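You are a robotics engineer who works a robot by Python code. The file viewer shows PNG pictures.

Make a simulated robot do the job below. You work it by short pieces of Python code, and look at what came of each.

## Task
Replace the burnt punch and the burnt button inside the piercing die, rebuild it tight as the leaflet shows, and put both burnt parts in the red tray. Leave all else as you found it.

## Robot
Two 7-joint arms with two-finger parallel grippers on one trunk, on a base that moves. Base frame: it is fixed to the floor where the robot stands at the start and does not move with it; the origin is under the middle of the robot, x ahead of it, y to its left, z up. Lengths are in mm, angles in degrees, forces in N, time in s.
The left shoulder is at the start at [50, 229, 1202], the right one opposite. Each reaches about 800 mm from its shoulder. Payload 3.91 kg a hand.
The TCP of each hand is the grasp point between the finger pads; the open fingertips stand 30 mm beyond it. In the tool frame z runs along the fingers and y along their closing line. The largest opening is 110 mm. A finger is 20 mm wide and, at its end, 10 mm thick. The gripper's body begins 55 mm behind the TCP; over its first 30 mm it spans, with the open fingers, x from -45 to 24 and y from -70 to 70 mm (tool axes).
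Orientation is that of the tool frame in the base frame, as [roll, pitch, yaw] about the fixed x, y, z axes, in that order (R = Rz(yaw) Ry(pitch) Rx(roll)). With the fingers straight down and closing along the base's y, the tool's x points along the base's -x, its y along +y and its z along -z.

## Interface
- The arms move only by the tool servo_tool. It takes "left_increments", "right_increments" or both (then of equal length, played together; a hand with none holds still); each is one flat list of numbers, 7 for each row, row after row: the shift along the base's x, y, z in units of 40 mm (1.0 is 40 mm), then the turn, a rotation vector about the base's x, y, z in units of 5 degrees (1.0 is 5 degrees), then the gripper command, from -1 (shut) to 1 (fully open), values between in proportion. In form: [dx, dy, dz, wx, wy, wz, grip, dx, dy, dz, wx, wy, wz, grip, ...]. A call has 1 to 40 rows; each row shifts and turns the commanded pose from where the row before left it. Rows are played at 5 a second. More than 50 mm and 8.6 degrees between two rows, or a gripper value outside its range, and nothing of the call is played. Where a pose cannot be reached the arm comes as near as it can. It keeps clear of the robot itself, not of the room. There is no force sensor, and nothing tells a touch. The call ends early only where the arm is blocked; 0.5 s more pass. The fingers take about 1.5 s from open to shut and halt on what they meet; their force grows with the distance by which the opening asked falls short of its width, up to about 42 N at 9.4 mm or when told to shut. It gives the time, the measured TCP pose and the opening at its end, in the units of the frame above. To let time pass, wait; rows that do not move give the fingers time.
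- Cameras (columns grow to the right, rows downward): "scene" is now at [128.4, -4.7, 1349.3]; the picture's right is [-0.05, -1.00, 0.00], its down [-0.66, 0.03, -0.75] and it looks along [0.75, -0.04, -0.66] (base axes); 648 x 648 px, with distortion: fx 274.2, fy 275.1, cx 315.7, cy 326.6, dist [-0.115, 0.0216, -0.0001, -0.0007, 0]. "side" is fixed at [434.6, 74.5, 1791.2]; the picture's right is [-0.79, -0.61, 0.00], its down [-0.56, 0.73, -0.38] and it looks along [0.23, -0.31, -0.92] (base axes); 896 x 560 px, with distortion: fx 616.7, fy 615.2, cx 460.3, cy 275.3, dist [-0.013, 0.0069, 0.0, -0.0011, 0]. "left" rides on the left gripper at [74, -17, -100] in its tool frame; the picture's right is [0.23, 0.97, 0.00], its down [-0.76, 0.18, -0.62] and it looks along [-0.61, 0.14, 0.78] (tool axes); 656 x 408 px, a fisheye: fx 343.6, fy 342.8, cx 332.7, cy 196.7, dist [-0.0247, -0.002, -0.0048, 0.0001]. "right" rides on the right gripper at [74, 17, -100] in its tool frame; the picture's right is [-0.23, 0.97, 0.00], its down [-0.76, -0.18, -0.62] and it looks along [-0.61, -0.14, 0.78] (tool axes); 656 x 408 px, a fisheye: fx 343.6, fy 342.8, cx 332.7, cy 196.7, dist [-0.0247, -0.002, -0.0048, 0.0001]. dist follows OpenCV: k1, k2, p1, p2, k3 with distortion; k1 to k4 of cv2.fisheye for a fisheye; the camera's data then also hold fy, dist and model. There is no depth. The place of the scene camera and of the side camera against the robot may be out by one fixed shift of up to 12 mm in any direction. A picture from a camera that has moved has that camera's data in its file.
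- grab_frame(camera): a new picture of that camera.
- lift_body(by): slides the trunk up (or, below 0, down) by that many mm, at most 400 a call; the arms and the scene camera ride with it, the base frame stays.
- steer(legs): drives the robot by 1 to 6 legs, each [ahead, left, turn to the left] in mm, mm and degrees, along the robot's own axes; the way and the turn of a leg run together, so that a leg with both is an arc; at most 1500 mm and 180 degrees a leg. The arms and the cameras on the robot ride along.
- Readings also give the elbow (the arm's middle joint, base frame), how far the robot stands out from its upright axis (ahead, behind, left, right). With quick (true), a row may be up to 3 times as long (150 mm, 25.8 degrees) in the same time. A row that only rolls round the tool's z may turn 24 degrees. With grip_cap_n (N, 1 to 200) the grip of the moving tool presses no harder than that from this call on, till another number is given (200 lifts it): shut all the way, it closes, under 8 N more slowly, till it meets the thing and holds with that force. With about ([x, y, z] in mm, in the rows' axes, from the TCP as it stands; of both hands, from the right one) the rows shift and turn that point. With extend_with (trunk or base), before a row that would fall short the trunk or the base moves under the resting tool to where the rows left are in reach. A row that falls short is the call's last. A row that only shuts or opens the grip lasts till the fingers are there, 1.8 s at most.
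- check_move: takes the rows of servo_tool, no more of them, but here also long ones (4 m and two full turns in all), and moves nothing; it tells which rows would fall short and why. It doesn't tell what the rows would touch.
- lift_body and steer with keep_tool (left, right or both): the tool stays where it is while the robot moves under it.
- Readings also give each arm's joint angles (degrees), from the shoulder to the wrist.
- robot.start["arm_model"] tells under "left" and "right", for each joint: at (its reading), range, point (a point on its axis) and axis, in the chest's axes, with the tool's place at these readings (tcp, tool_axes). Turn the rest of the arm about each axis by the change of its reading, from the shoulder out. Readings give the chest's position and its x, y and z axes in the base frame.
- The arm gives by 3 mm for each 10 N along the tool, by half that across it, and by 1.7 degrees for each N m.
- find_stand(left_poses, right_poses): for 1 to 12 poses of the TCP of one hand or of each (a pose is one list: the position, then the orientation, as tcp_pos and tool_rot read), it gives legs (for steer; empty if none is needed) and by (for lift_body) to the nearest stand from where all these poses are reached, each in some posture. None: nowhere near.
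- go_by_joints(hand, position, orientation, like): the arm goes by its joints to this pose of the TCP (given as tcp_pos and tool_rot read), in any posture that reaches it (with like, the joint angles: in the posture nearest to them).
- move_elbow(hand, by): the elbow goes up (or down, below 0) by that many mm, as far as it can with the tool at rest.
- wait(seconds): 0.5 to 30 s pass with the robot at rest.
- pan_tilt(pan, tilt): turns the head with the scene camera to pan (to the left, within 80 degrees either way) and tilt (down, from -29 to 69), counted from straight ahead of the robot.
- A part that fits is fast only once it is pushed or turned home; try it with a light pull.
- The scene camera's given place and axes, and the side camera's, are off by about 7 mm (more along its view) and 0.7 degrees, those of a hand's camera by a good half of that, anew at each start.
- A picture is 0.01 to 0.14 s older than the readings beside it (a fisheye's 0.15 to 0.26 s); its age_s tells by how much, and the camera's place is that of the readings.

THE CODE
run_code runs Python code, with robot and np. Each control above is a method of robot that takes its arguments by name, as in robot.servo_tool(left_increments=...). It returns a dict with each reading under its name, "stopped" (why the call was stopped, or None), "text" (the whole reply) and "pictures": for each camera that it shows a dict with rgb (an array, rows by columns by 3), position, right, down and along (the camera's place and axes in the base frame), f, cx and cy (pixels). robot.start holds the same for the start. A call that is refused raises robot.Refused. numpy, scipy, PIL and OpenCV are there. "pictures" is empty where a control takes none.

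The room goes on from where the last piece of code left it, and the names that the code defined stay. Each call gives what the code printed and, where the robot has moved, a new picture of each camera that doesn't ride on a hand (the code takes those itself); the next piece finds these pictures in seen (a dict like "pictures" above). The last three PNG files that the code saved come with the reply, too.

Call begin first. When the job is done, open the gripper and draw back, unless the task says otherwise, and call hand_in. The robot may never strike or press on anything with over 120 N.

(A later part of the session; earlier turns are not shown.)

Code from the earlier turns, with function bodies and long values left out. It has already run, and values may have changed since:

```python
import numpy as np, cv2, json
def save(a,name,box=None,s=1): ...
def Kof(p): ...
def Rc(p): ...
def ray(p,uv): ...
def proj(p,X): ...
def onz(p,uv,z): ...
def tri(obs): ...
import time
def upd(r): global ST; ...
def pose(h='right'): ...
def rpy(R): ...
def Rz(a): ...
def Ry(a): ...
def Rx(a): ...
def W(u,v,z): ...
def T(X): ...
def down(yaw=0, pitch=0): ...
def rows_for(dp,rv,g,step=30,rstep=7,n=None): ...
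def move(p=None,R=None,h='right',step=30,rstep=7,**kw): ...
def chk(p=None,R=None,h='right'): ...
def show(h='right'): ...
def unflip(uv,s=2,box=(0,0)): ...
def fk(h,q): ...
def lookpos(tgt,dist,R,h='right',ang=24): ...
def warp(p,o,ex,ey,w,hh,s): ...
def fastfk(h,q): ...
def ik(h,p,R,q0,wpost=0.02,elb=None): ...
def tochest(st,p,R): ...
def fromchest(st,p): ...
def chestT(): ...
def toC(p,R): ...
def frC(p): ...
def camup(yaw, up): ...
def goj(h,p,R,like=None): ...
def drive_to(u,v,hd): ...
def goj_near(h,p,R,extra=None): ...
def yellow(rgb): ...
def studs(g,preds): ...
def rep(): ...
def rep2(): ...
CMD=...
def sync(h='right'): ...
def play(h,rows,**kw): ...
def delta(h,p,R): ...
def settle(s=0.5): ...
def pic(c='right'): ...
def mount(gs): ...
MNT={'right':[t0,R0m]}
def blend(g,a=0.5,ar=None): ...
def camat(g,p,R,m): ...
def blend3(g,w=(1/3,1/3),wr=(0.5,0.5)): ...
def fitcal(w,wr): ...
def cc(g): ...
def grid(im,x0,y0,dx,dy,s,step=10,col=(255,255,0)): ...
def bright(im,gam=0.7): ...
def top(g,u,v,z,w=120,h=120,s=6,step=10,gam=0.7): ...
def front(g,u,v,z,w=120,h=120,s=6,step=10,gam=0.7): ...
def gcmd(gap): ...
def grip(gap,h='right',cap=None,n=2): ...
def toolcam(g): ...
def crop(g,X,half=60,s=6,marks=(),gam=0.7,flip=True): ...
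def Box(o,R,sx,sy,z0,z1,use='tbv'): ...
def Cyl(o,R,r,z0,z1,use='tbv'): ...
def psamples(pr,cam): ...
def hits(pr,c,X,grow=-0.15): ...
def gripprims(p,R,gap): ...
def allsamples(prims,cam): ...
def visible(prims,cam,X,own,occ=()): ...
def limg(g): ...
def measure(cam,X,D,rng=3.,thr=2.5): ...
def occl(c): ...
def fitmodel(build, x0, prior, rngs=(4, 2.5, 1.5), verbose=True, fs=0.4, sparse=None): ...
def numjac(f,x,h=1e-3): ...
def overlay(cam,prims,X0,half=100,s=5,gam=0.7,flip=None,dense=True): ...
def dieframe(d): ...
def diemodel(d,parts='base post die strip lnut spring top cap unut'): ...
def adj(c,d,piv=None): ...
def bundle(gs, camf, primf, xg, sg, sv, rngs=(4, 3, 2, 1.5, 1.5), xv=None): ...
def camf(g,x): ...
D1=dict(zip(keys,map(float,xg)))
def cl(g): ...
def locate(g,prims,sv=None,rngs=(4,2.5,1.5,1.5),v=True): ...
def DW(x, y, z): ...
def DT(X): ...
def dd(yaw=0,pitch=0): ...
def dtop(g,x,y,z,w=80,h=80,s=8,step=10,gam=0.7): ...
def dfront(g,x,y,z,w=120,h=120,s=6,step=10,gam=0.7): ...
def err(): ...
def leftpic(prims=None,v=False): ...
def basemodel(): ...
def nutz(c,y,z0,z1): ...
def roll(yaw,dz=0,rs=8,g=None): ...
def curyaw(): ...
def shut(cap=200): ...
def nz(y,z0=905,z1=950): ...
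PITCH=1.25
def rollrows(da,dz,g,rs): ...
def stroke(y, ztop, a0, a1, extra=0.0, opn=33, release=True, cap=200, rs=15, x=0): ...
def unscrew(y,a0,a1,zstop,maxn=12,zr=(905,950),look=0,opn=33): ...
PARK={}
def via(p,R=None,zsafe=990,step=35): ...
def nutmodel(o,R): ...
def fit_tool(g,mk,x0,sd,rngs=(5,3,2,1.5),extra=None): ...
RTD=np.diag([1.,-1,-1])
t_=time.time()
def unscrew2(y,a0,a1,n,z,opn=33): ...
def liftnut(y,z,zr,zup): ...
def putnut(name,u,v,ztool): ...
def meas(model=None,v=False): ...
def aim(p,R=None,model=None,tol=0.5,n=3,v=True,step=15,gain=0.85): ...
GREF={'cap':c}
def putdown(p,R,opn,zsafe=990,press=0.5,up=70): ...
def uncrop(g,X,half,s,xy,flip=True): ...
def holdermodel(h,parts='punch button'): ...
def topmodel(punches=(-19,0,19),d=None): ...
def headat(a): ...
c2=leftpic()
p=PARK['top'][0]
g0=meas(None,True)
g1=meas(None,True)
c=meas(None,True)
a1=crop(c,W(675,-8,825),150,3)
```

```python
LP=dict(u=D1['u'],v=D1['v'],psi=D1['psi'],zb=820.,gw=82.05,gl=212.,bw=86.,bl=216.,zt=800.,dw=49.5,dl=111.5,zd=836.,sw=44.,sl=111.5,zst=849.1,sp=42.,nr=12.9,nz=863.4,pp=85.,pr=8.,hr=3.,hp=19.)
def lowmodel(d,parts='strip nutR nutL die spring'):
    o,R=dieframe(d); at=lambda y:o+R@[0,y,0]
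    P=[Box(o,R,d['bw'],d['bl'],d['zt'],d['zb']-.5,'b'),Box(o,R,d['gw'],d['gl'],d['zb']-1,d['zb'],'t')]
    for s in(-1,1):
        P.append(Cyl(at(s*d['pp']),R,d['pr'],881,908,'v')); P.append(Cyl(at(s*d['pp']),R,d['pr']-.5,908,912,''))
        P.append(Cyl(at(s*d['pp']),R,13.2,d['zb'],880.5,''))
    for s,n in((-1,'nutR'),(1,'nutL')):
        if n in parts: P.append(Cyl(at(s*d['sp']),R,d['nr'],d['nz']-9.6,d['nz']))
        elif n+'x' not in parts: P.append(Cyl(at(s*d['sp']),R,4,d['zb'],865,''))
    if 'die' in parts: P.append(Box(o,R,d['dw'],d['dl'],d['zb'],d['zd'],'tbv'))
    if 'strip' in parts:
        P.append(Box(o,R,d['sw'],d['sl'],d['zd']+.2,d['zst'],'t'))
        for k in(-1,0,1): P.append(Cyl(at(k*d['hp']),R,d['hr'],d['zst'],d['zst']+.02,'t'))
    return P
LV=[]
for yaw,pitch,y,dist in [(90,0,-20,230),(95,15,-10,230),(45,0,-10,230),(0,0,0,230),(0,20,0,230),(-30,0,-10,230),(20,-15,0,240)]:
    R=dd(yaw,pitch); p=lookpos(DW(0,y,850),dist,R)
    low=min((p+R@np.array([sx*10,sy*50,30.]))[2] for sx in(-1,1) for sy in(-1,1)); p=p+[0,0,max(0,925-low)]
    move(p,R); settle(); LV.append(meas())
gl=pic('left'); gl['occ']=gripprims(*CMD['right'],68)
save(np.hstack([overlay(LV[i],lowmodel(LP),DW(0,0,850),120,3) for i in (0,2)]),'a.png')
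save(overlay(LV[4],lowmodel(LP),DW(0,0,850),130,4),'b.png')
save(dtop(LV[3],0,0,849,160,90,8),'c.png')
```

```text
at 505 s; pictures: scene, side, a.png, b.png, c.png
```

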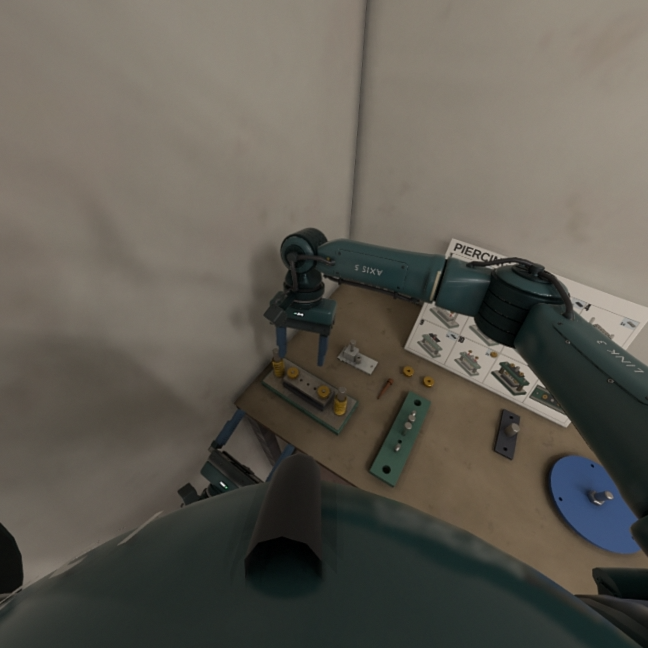

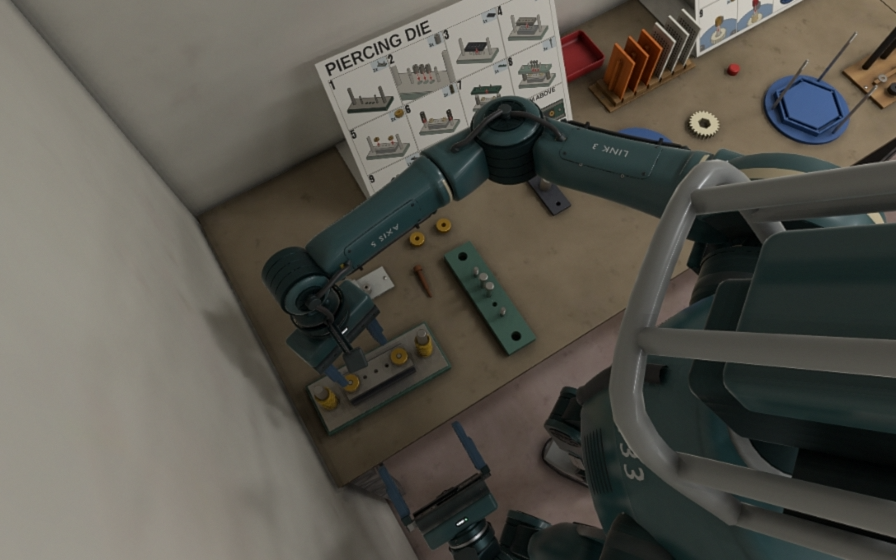

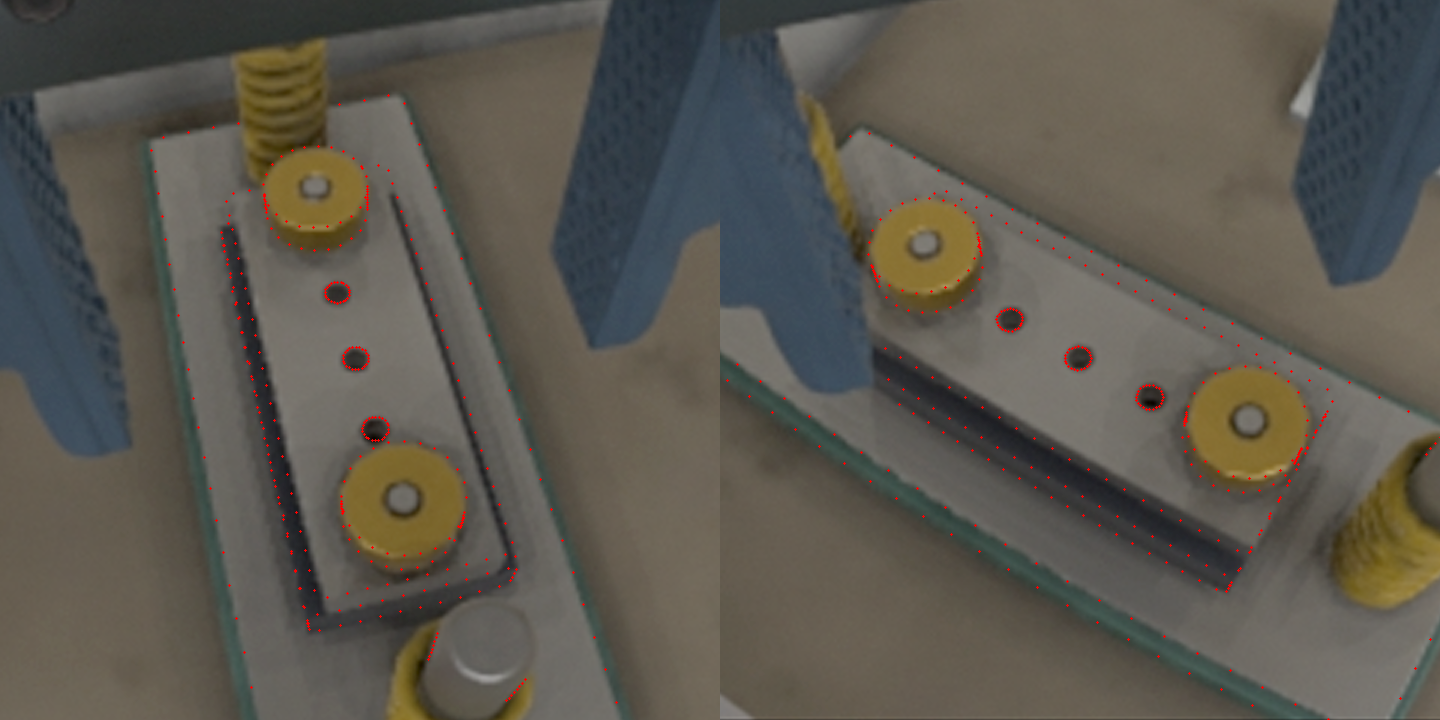

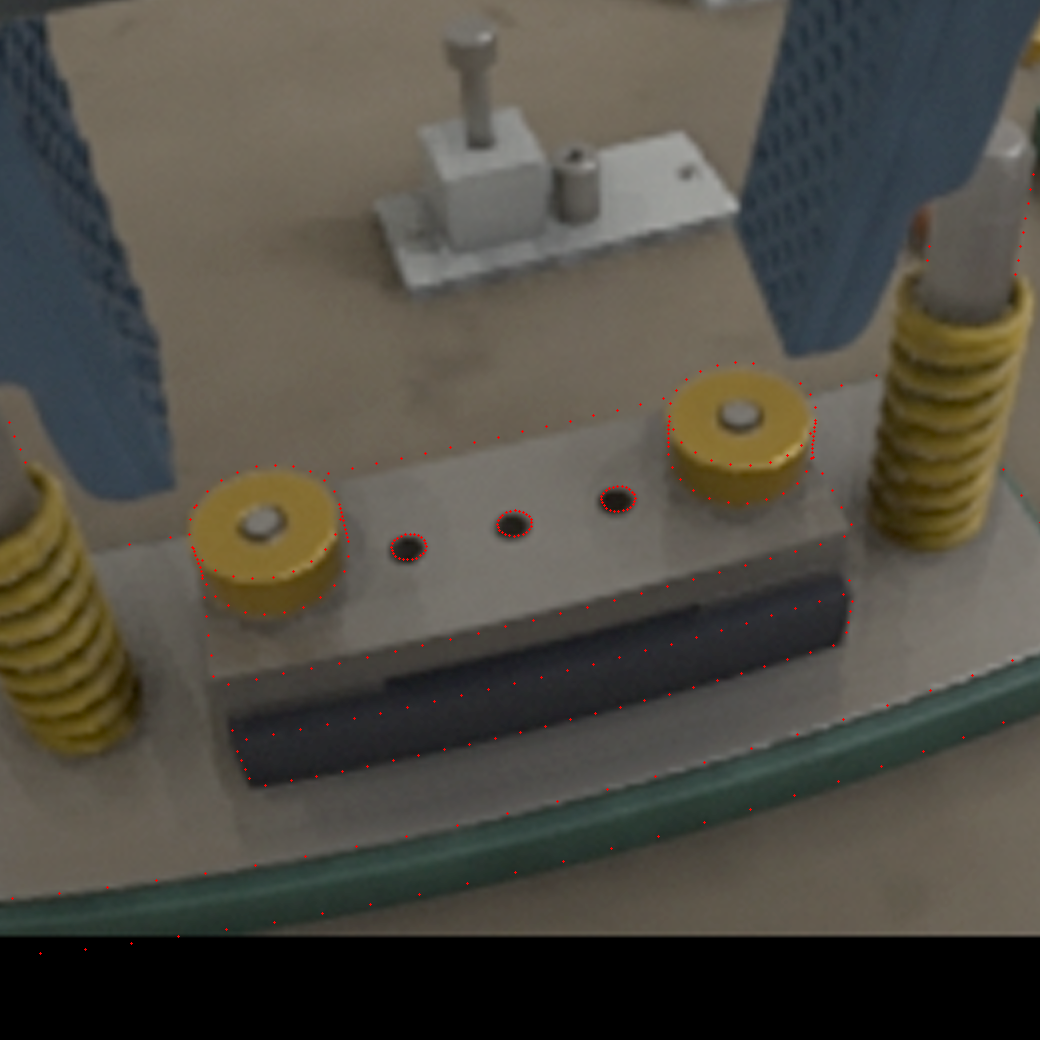

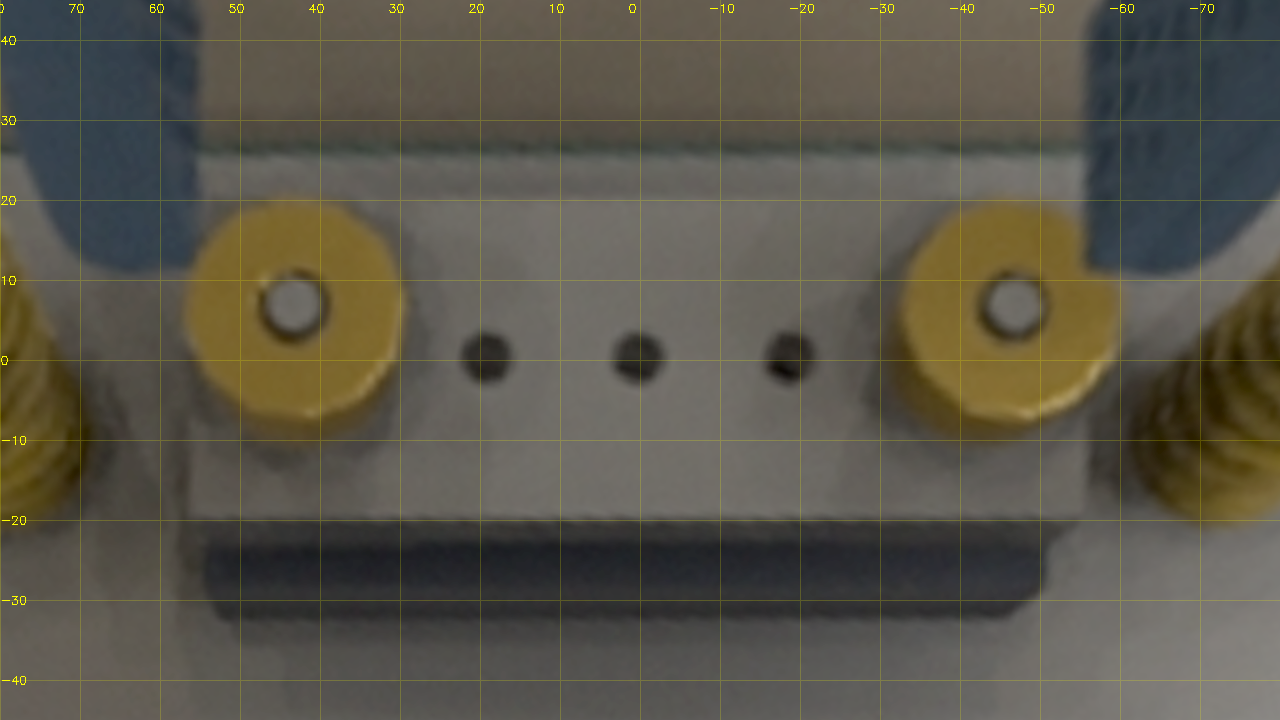

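```python
LP.update(sw=40.,dw=46.,zd=837.)
lk=list(LP); sgl=dict.fromkeys(lk,1.5); sgl.update(u=.15,v=.15,psi=.06,sp=.1,pp=.15,zt=.3,zb=.4,hp=.1)
glc=cl(gl)
sv=np.tile([.5,.5,.5,.08,.08,.08],(len(LV)+1,1)); sv[-1]=[.5,.5,.5,.08,.08,.08]
x_,xv_=bundle(LV+[glc],lambda g,x:g,lambda x,i:lowmodel(dict(zip(lk,x))),[LP[k] for k in lk],[sgl[k] for k in lk],sv,rngs=(3,2,2,1.5,1.5))
L1=dict(zip(lk,map(float,x_))); print({k:round(v,2) for k,v in L1.items()},bundle.med); print(xv_)
save(overlay(adj(glc,xv_[-1]),lowmodel(L1),DW(0,0,850),140,4),'a.png')
save(overlay(adj(LV[4],xv_[4]),lowmodel(L1),DW(0,0,850),130,4),'b.png')
```

```text
{'u': 651.2, 'v': 217.76, 'psi': -1.52, 'zb': 820.03, 'gw': 82.13, 'gl': 211.94, 'bw': 85.95, 'bl': 216.0, 'zt': 799.84, 'dw': 49.05, 'dl': 111.61, 'zd': 835.98, 'sw': 40.32, 'sl': 112.03, 'zst': 849.13, 'sp': 42.02, 'nr': 12.69, 'nz': 863.02, 'pp': 84.99, 'pr': 7.99, 'hr': 2.9, 'hp': 19.0} [0.21, 0.22, 0.19, 0.21, 0.23, 0.19, 0.28, 0.36]
[[ 0.44  0.09  0.05  0.02  0.02  0.05]
 [ 0.57  0.25  0.09  0.02 -0.02  0.03]
 [-0.11  0.25  0.06  0.02  0.02 -0.02]
 [-0.29 -0.16  0.1  -0.    0.02 -0.03]
 [-0.08 -0.54  0.41 -0.07 -0.02  0.  ]
 [-0.07  0.24 -0.28  0.03 -0.   -0.02]
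 [ 0.05  0.57 -0.01  0.04  0.02 -0.04]
 [ 0.03 -0.11  0.12 -0.02  0.01  0.  ]]
at 505 s; pictures: a.png, b.png
```

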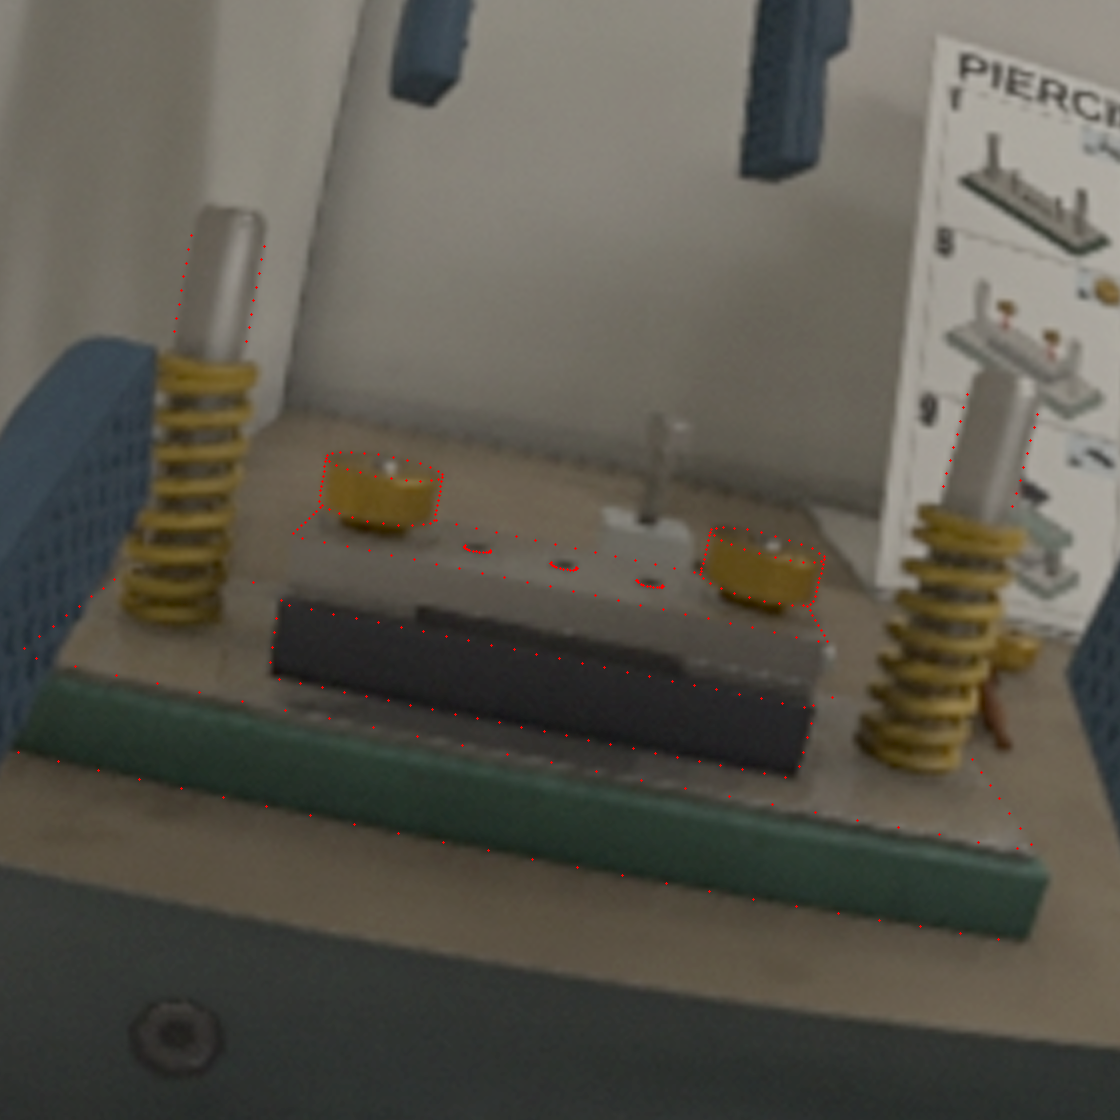

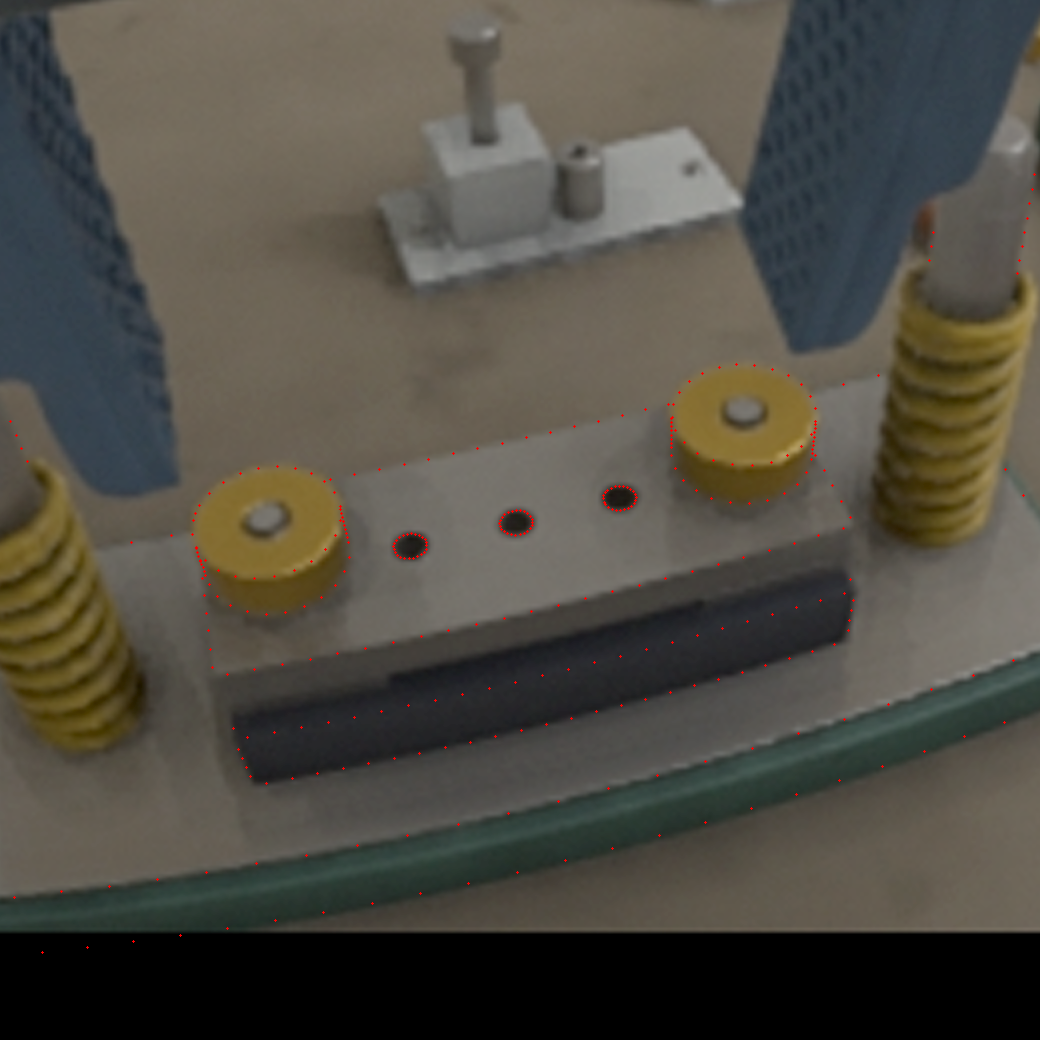

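```python
LSTATE='strip die nutL nutRx'
def basemodel(): return lowmodel(L1,LSTATE)
grip(32); via(DW(0,-42,915),dd(60),zsafe=960)
aim(DW(0,-42,905),dd(60),lowmodel(L1)); c=aim(DW(0,-42,883.5),dd(60),lowmodel(L1),step=6)
roll(30); settle(); c=meas(lowmodel(L1),True); save(overlay(c,lowmodel(L1),DW(0,-42,863),110,4),'a.png')
def nz(y,z0=905,z1=950,off=0):
    c=leftpic(); a=nutz(c,y+off,z0,z1); nz.c=c; return float(a[0]),float(a[1])
print(nz(-42,845,885,-5)); save(dfront(nz.c,0,-42,875,120,90,7),'b.png')
```

```text
aim 1 tcp(die) [ -0.24 -41.61 904.87] err [-0.23  0.4  -0.13] [-0.16  0.13 -0.26]
aim 2 tcp(die) [  0.28 -41.72 884.02] err [0.29 0.27 0.52] [-0.18  0.11 -0.31]
tcp(die) [  0.18 -41.83 884.43] err [0.18 0.16 0.93] [-0.2   0.19 -0.38] [289] [0.37] gap 31.8
(862.15, 850.05)
at 516 s; pictures: scene, side, a.png, b.png
```

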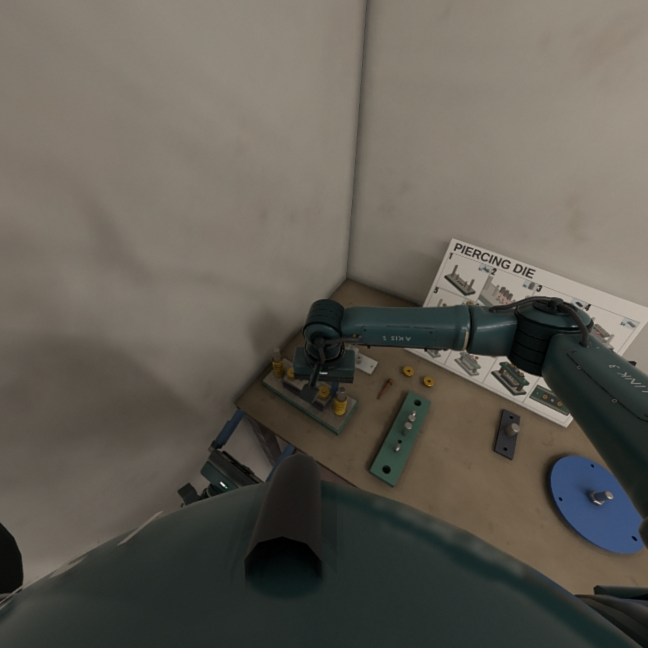

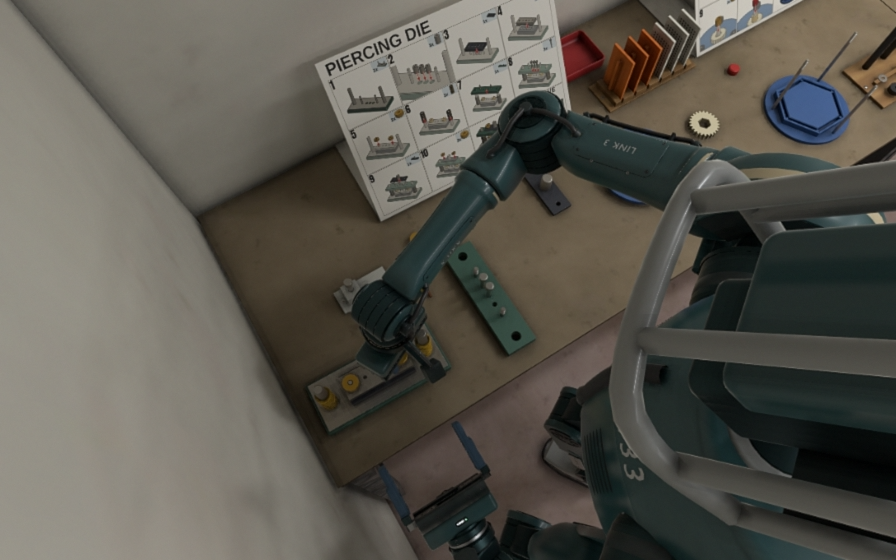

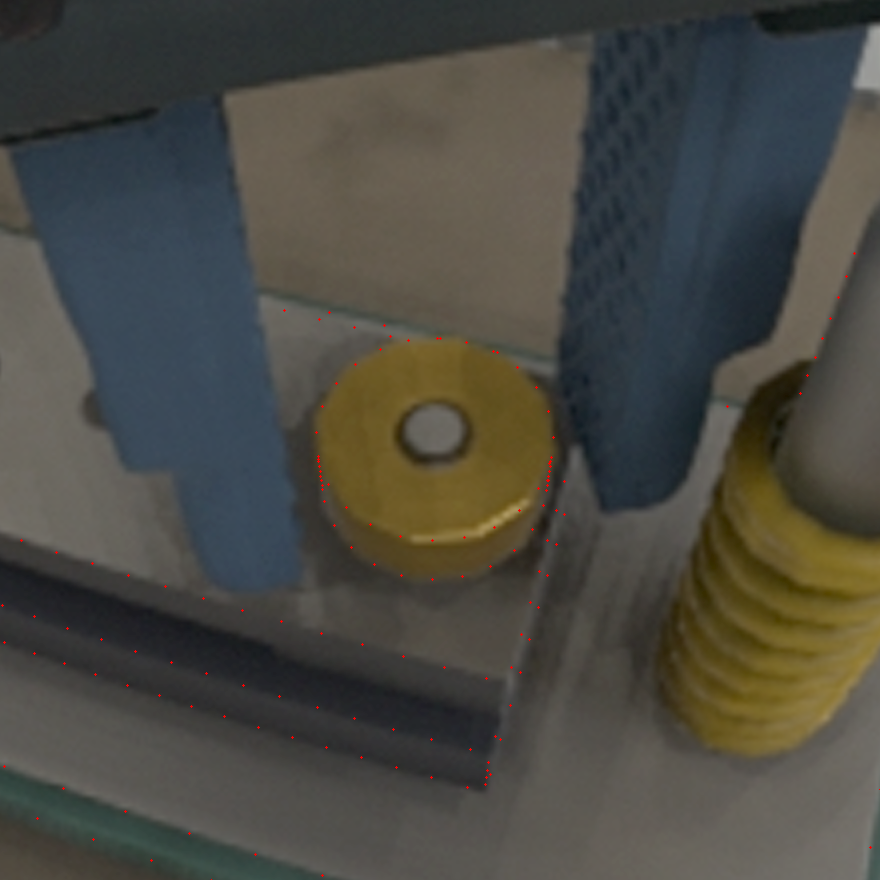

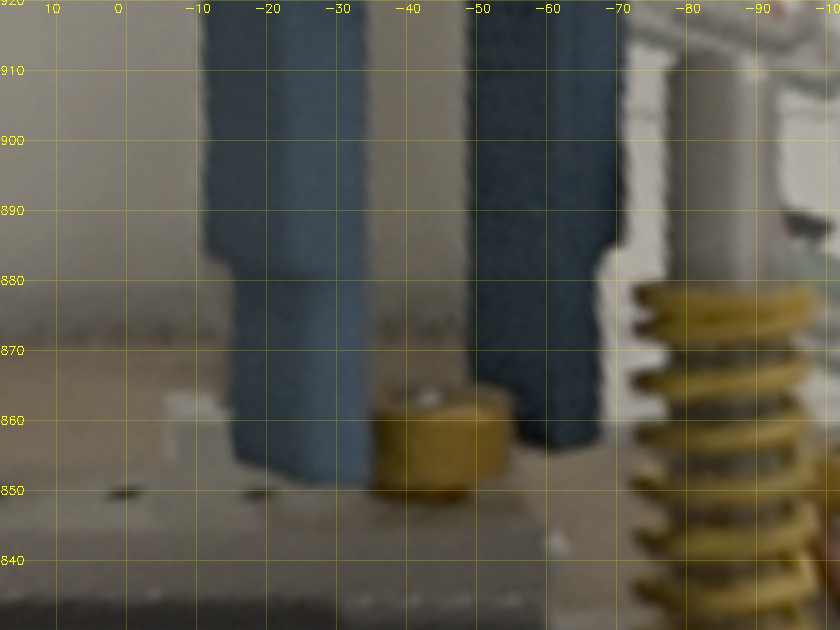

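```python
def nutfit(y,zg,base=None,fixcmd=True):
    settle(0.5); g=pic(); c0=camat(g,*blend3(g,(.38,.38),(.7,.3)),MNT['right']); limg(c0); o,R=dieframe(D1)
    B=basemodel() if base is None else base
    mk=lambda z:B+[Cyl(o+R@[0,y,0],R,12.75,z-9.6,z),Cyl(o+R@[0,y,0],R,4.2,z,z+.02,'t')]
    x,xv=bundle([c0],lambda g,x:g,lambda x,i:mk(x[0]),[zg],[3],[[.7,.7,.7,.1,.1,.1]],(4,2.5,1.5,1.5)); c=adj(c0,xv[0]); e=c['tp']-g['cp']
    nutfit.c=c; nutfit.m=mk(x[0]); nutfit.e=e
    if fixcmd: CMD['right'][0]=CMD['right'][0]+0.6*e
    return float(x[0])
def turnloop(y,z,a0,a1,n,every=3,opn=32,extra=0.2,base=None):
    for k in range(n):
        e=stroke(y,z,a0,a1,extra,opn); z+=(a1-a0)/360*PITCH
        if k%every==every-1 or k==n-1:
            roll(a0,rs=22); zm=nutfit(y,z,base); print(k,'exp',round(z,2),'seen',round(zm,2),'aim err',T(nutfit.e),'gap',e[-1],'rot',e[2][2].round(1),round(time.time()-t_))
            if abs(zm-z)>0.9: z=zm; print('differs'); break
            z=0.5*(z+zm)
    return z
t_=time.time(); z=nutfit(-42,863); print(z); zLR0=z
z=turnloop(-42,z,30,100,12)
save(overlay(nutfit.c,nutfit.m,DW(0,-42,863),110,4),'a.png')
```

```text
862.7060153609574
2 exp 863.44 seen 863.46 aim err [ 0.2  -0.68 -0.  ] gap 23.3 rot -0.3 30
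5 exp 864.18 seen 863.95 aim err [ 0.15 -0.19 -1.22] gap 24.8 rot -0.4 54
8 exp 864.79 seen 864.71 aim err [-0.17  0.12  1.03] gap 24.3 rot 0.0 78
11 exp 865.48 seen 865.22 aim err [ 0.23 -0.1   0.02] gap 23.2 rot -0.2 101
at 566 s; pictures: scene, side, a.png
```

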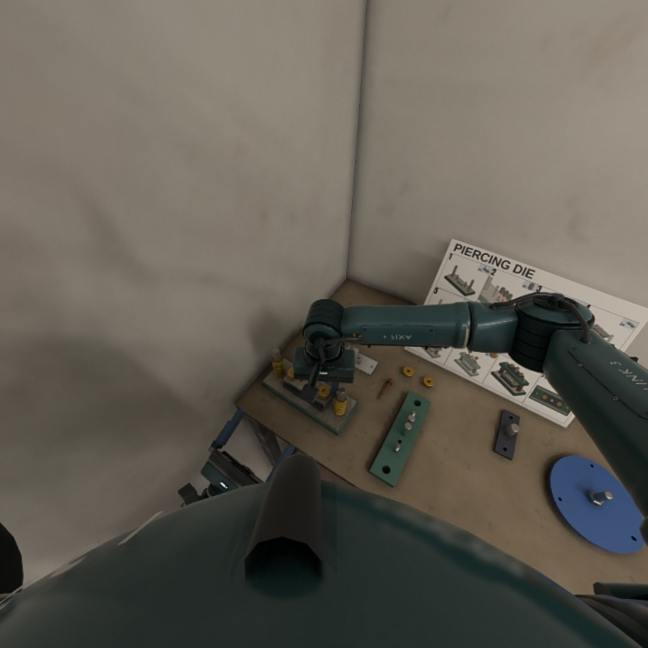

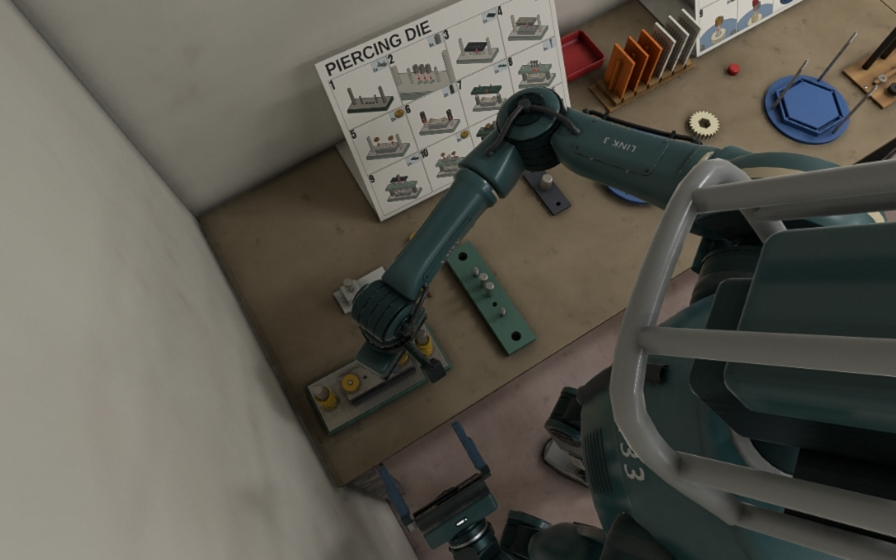

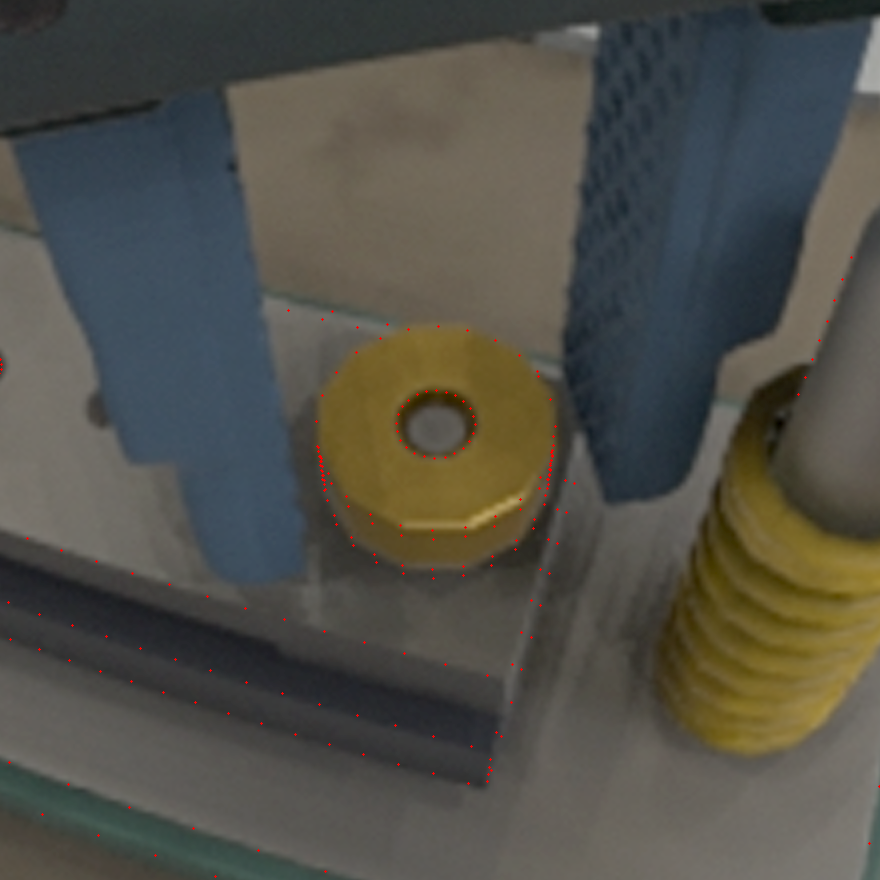

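```python
z=turnloop(-42,z,30,100,11)
def liftlow(y,z):
    move(DW(0,y,z+20),dd(45)); shut(); roll(70,0.8); move(DW(0,y,z+24),None,step=2); settle(); c=meas(basemodel(),True)
    x,_=fit_tool(c,lambda x:nutmodel(x,RTD),[0,0,20.],[1,1,2]); zt=c['tp'][2]-x[2]; print('nut in tool',x,'top z',zt)
    if zt>z+2.3 and meas.e[2]>-1.8:
        move(DW(0,y,z+42),None,step=4); move(DW(0,y,965),None,step=20); return True,x
    return False,x
ok,x=liftlow(-42,z); print(ok)
settle(); g=pic(); x,c=fit_tool(g,lambda x:nutmodel(x,RTD),x,[1,1,2]); print(x)
save(overlay(c,nutmodel(x,RTD),np.array([0,0,25.]),120,4),'a.png')
```

```text
2 exp 866.08 seen 866.15 aim err [0.47 0.7  0.38] gap 24.8 rot 0.2 141
5 exp 866.84 seen 866.95 aim err [ 0.02 -0.63 -0.1 ] gap 23.9 rot -0.3 166
8 exp 867.62 seen 867.37 aim err [-0.12 -0.38  0.41] gap 23.2 rot 0.0 189
10 exp 867.98 seen 867.65 aim err [-0.57 -0.62  0.13] gap 23.2 rot 0.0 205
tcp(die) [  0.41 -41.48 891.77] err [ 0.43  0.51 -0.05] [ 0.04  0.21 -0.2 ] [147] [0.26] gap 24.1
nut in tool [ 0.34 -0.03 21.14] top z 870.6242055613079
True
[-0.09 -0.13 21.81]
at 621 s; pictures: scene, side, a.png
```

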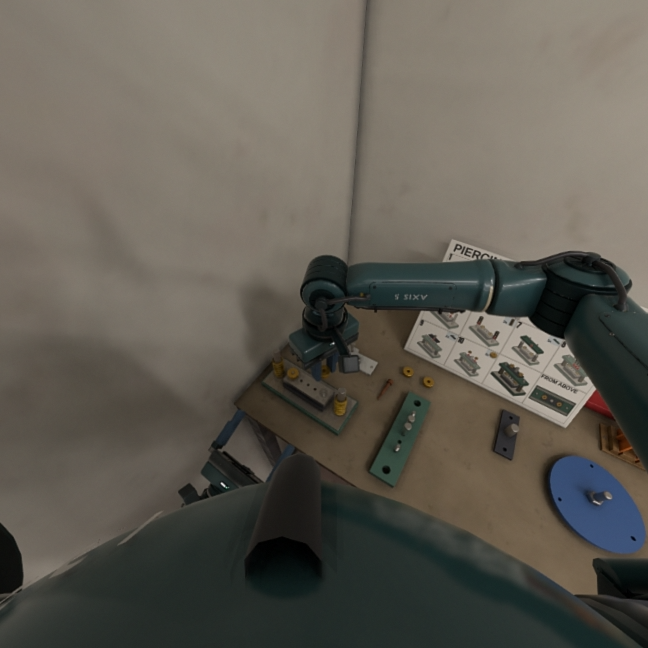

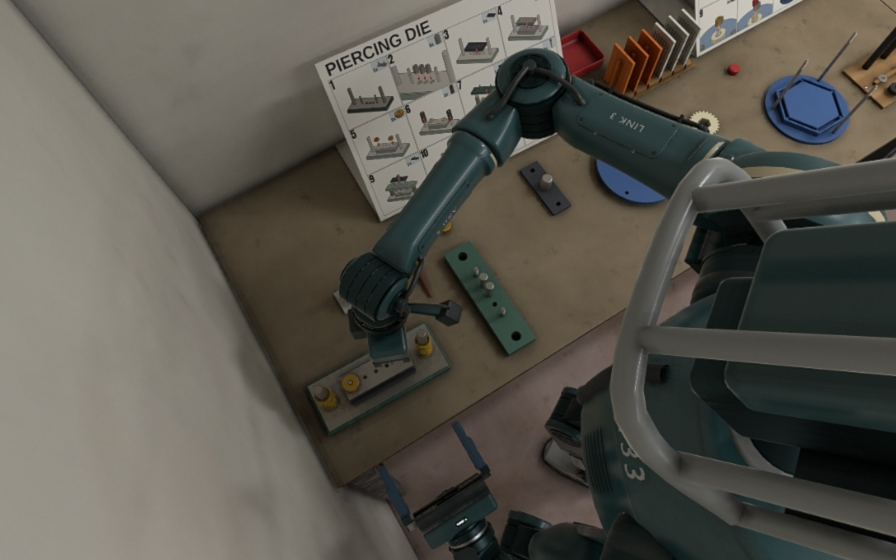

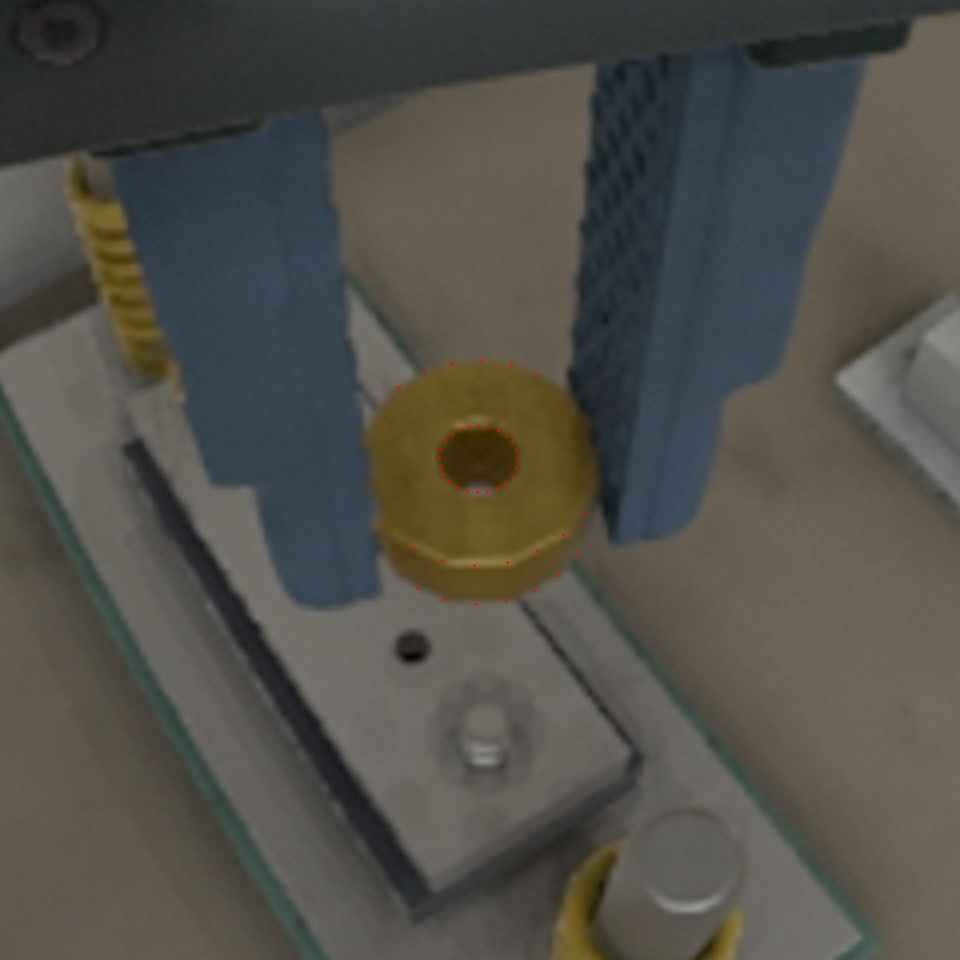

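```python
def putnut(name,u,v,ztool):
    putdown(W(u,v,ztool+814.2),down(0),36,zsafe=965)
    x,c=fit_tool(putdown.c,lambda x:nutmodel(x,RTD),[0,0,ztool],[2,2,2]); print(name,x,bundle.med); PARK[name]=W(u,v,814.4)
putnut('nutLR',835,-70,20.8)
LSTATE='strip die nutLx'
full=lowmodel(L1,'strip die nutL')
grip(32); via(DW(0,42,925),dd(65),zsafe=965)
aim(DW(0,42,905),dd(65),full); c=aim(DW(0,42,883.5),dd(65),full,step=6); show()
roll(30); t_=time.time(); z=nutfit(42,863); print(z); zLL0=z
z=turnloop(42,z,30,100,9)
save(overlay(nutfit.c,nutfit.m,DW(0,42,863),110,4),'a.png')
```

```text
bias [-0.38 -0.97  0.21]
tcp(die) [ 191.32 -282.35  835.95] err [0.05 0.53 1.45] [ 0.11 -0.01 -0.08] gap 36.2
nutLR [ 0.71  0.09 20.97] [0.26]
aim 2 tcp(die) [ -0.87  42.61 905.28] err [-0.85  0.63  0.28] [ 0.03 -0.15 -0.27]
aim 2 tcp(die) [ -0.35  41.81 883.18] err [-0.36 -0.19 -0.32] [ 0.01 -0.17 -0.26]
right uvz [651.   258.73 883.3 ] rot [-179.9    0.1 -138. ] gap 32.2 q [72.3, 1.0, -98.4, 68.1, -103.8, 75.7, -139.7] elb [ 700.78  -26.69 1150.9 ] chest [260.3, -141.0, 1250.5] t 644.6
862.965634257654
2 exp 863.69 seen 863.6 aim err [ 2.13 -1.46 -0.16] gap 23.1 rot -1.5 30
5 exp 864.38 seen 864.14 aim err [-0.09  0.01 -0.62] gap 24.5 rot -1.3 57
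8 exp 864.99 seen 864.66 aim err [ 0.16 -0.21 -0.07] gap 24.2 rot -1.5 83
at 684 s; pictures: scene, side, a.png
```

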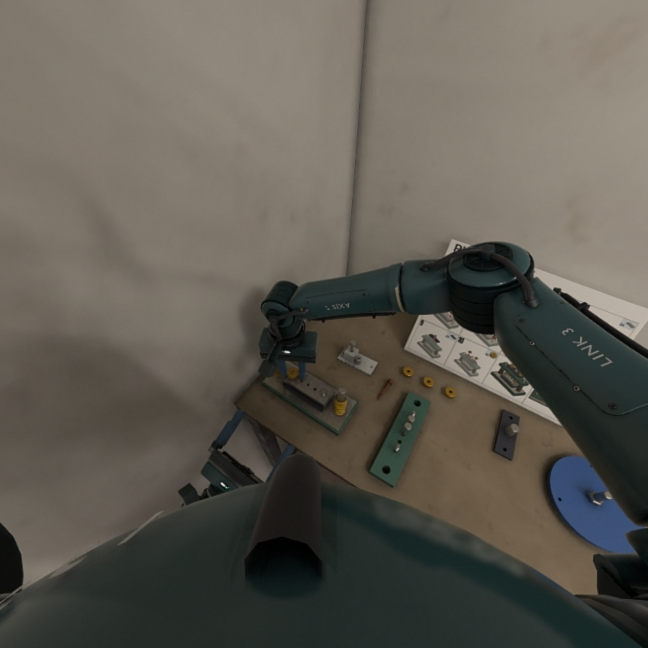

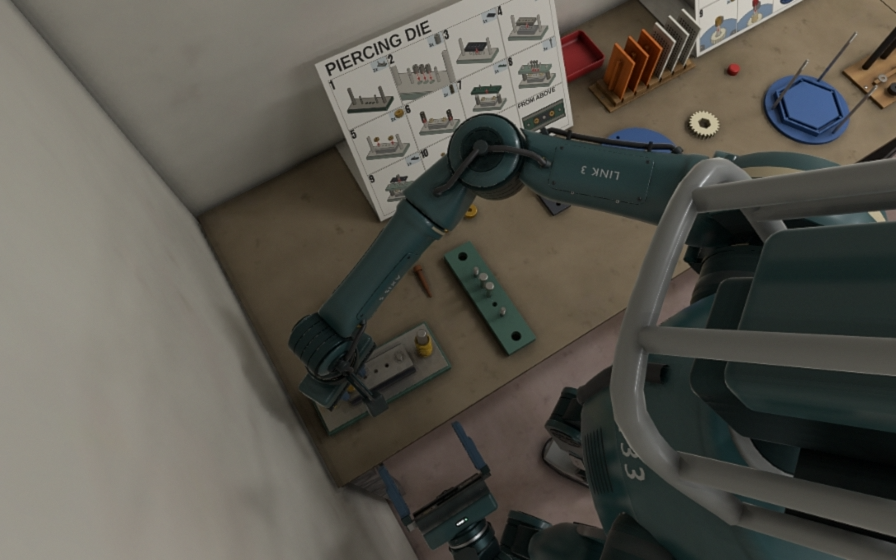

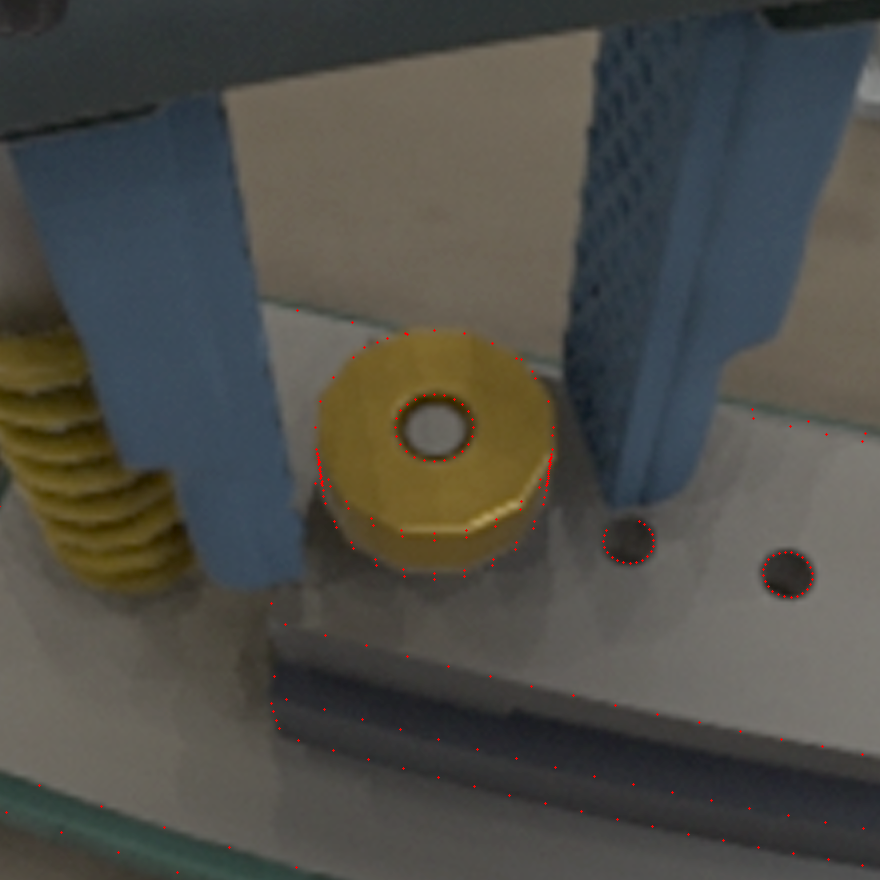

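```python
print(meas(basemodel(),True)['gap'])
z=turnloop(42,z,30,95,15)
ok,x=liftlow(42,z); print(ok)
settle(); g=pic(); x,c=fit_tool(g,lambda x:nutmodel(x,RTD),x,[1,1,2]); print(x)
save(overlay(c,nutmodel(x,RTD),np.array([0,0,25.]),120,4),'a.png')
```

```text
tcp(die) [  0.19  41.68 885.3 ] err [ 0.09 -0.2  -0.14] [-0.18 -0.16 -1.57] [284] [0.41] gap 32.7
32.7
2 exp 865.5 seen 865.25 aim err [ 0.11 -0.47  1.05] gap 24.4 rot -1.4 122
5 exp 866.05 seen 866.0 aim err [-0.14  0.09  0.75] gap 23.2 rot -1.4 146
8 exp 866.71 seen 866.71 aim err [-0.01  0.5   0.29] gap 24.6 rot -1.6 170
11 exp 867.39 seen 867.48 aim err [ 0.25 -0.36  0.2 ] gap 23.2 rot -1.5 193
14 exp 868.11 seen 866.92 aim err [-0.57  0.5  -0.22] gap 24.1 rot -1.5 218
differs
tcp(die) [ -0.31  41.61 891.25] err [-0.32 -0.38  0.33] [-0.05 -0.28 -1.55] [195] [0.48] gap 24.5
nut in tool [-0.17 -0.05 20.31] top z 870.9443144482317
True
[-0.65 -0.14 20.88]
at 750 s; pictures: scene, side, a.png
```

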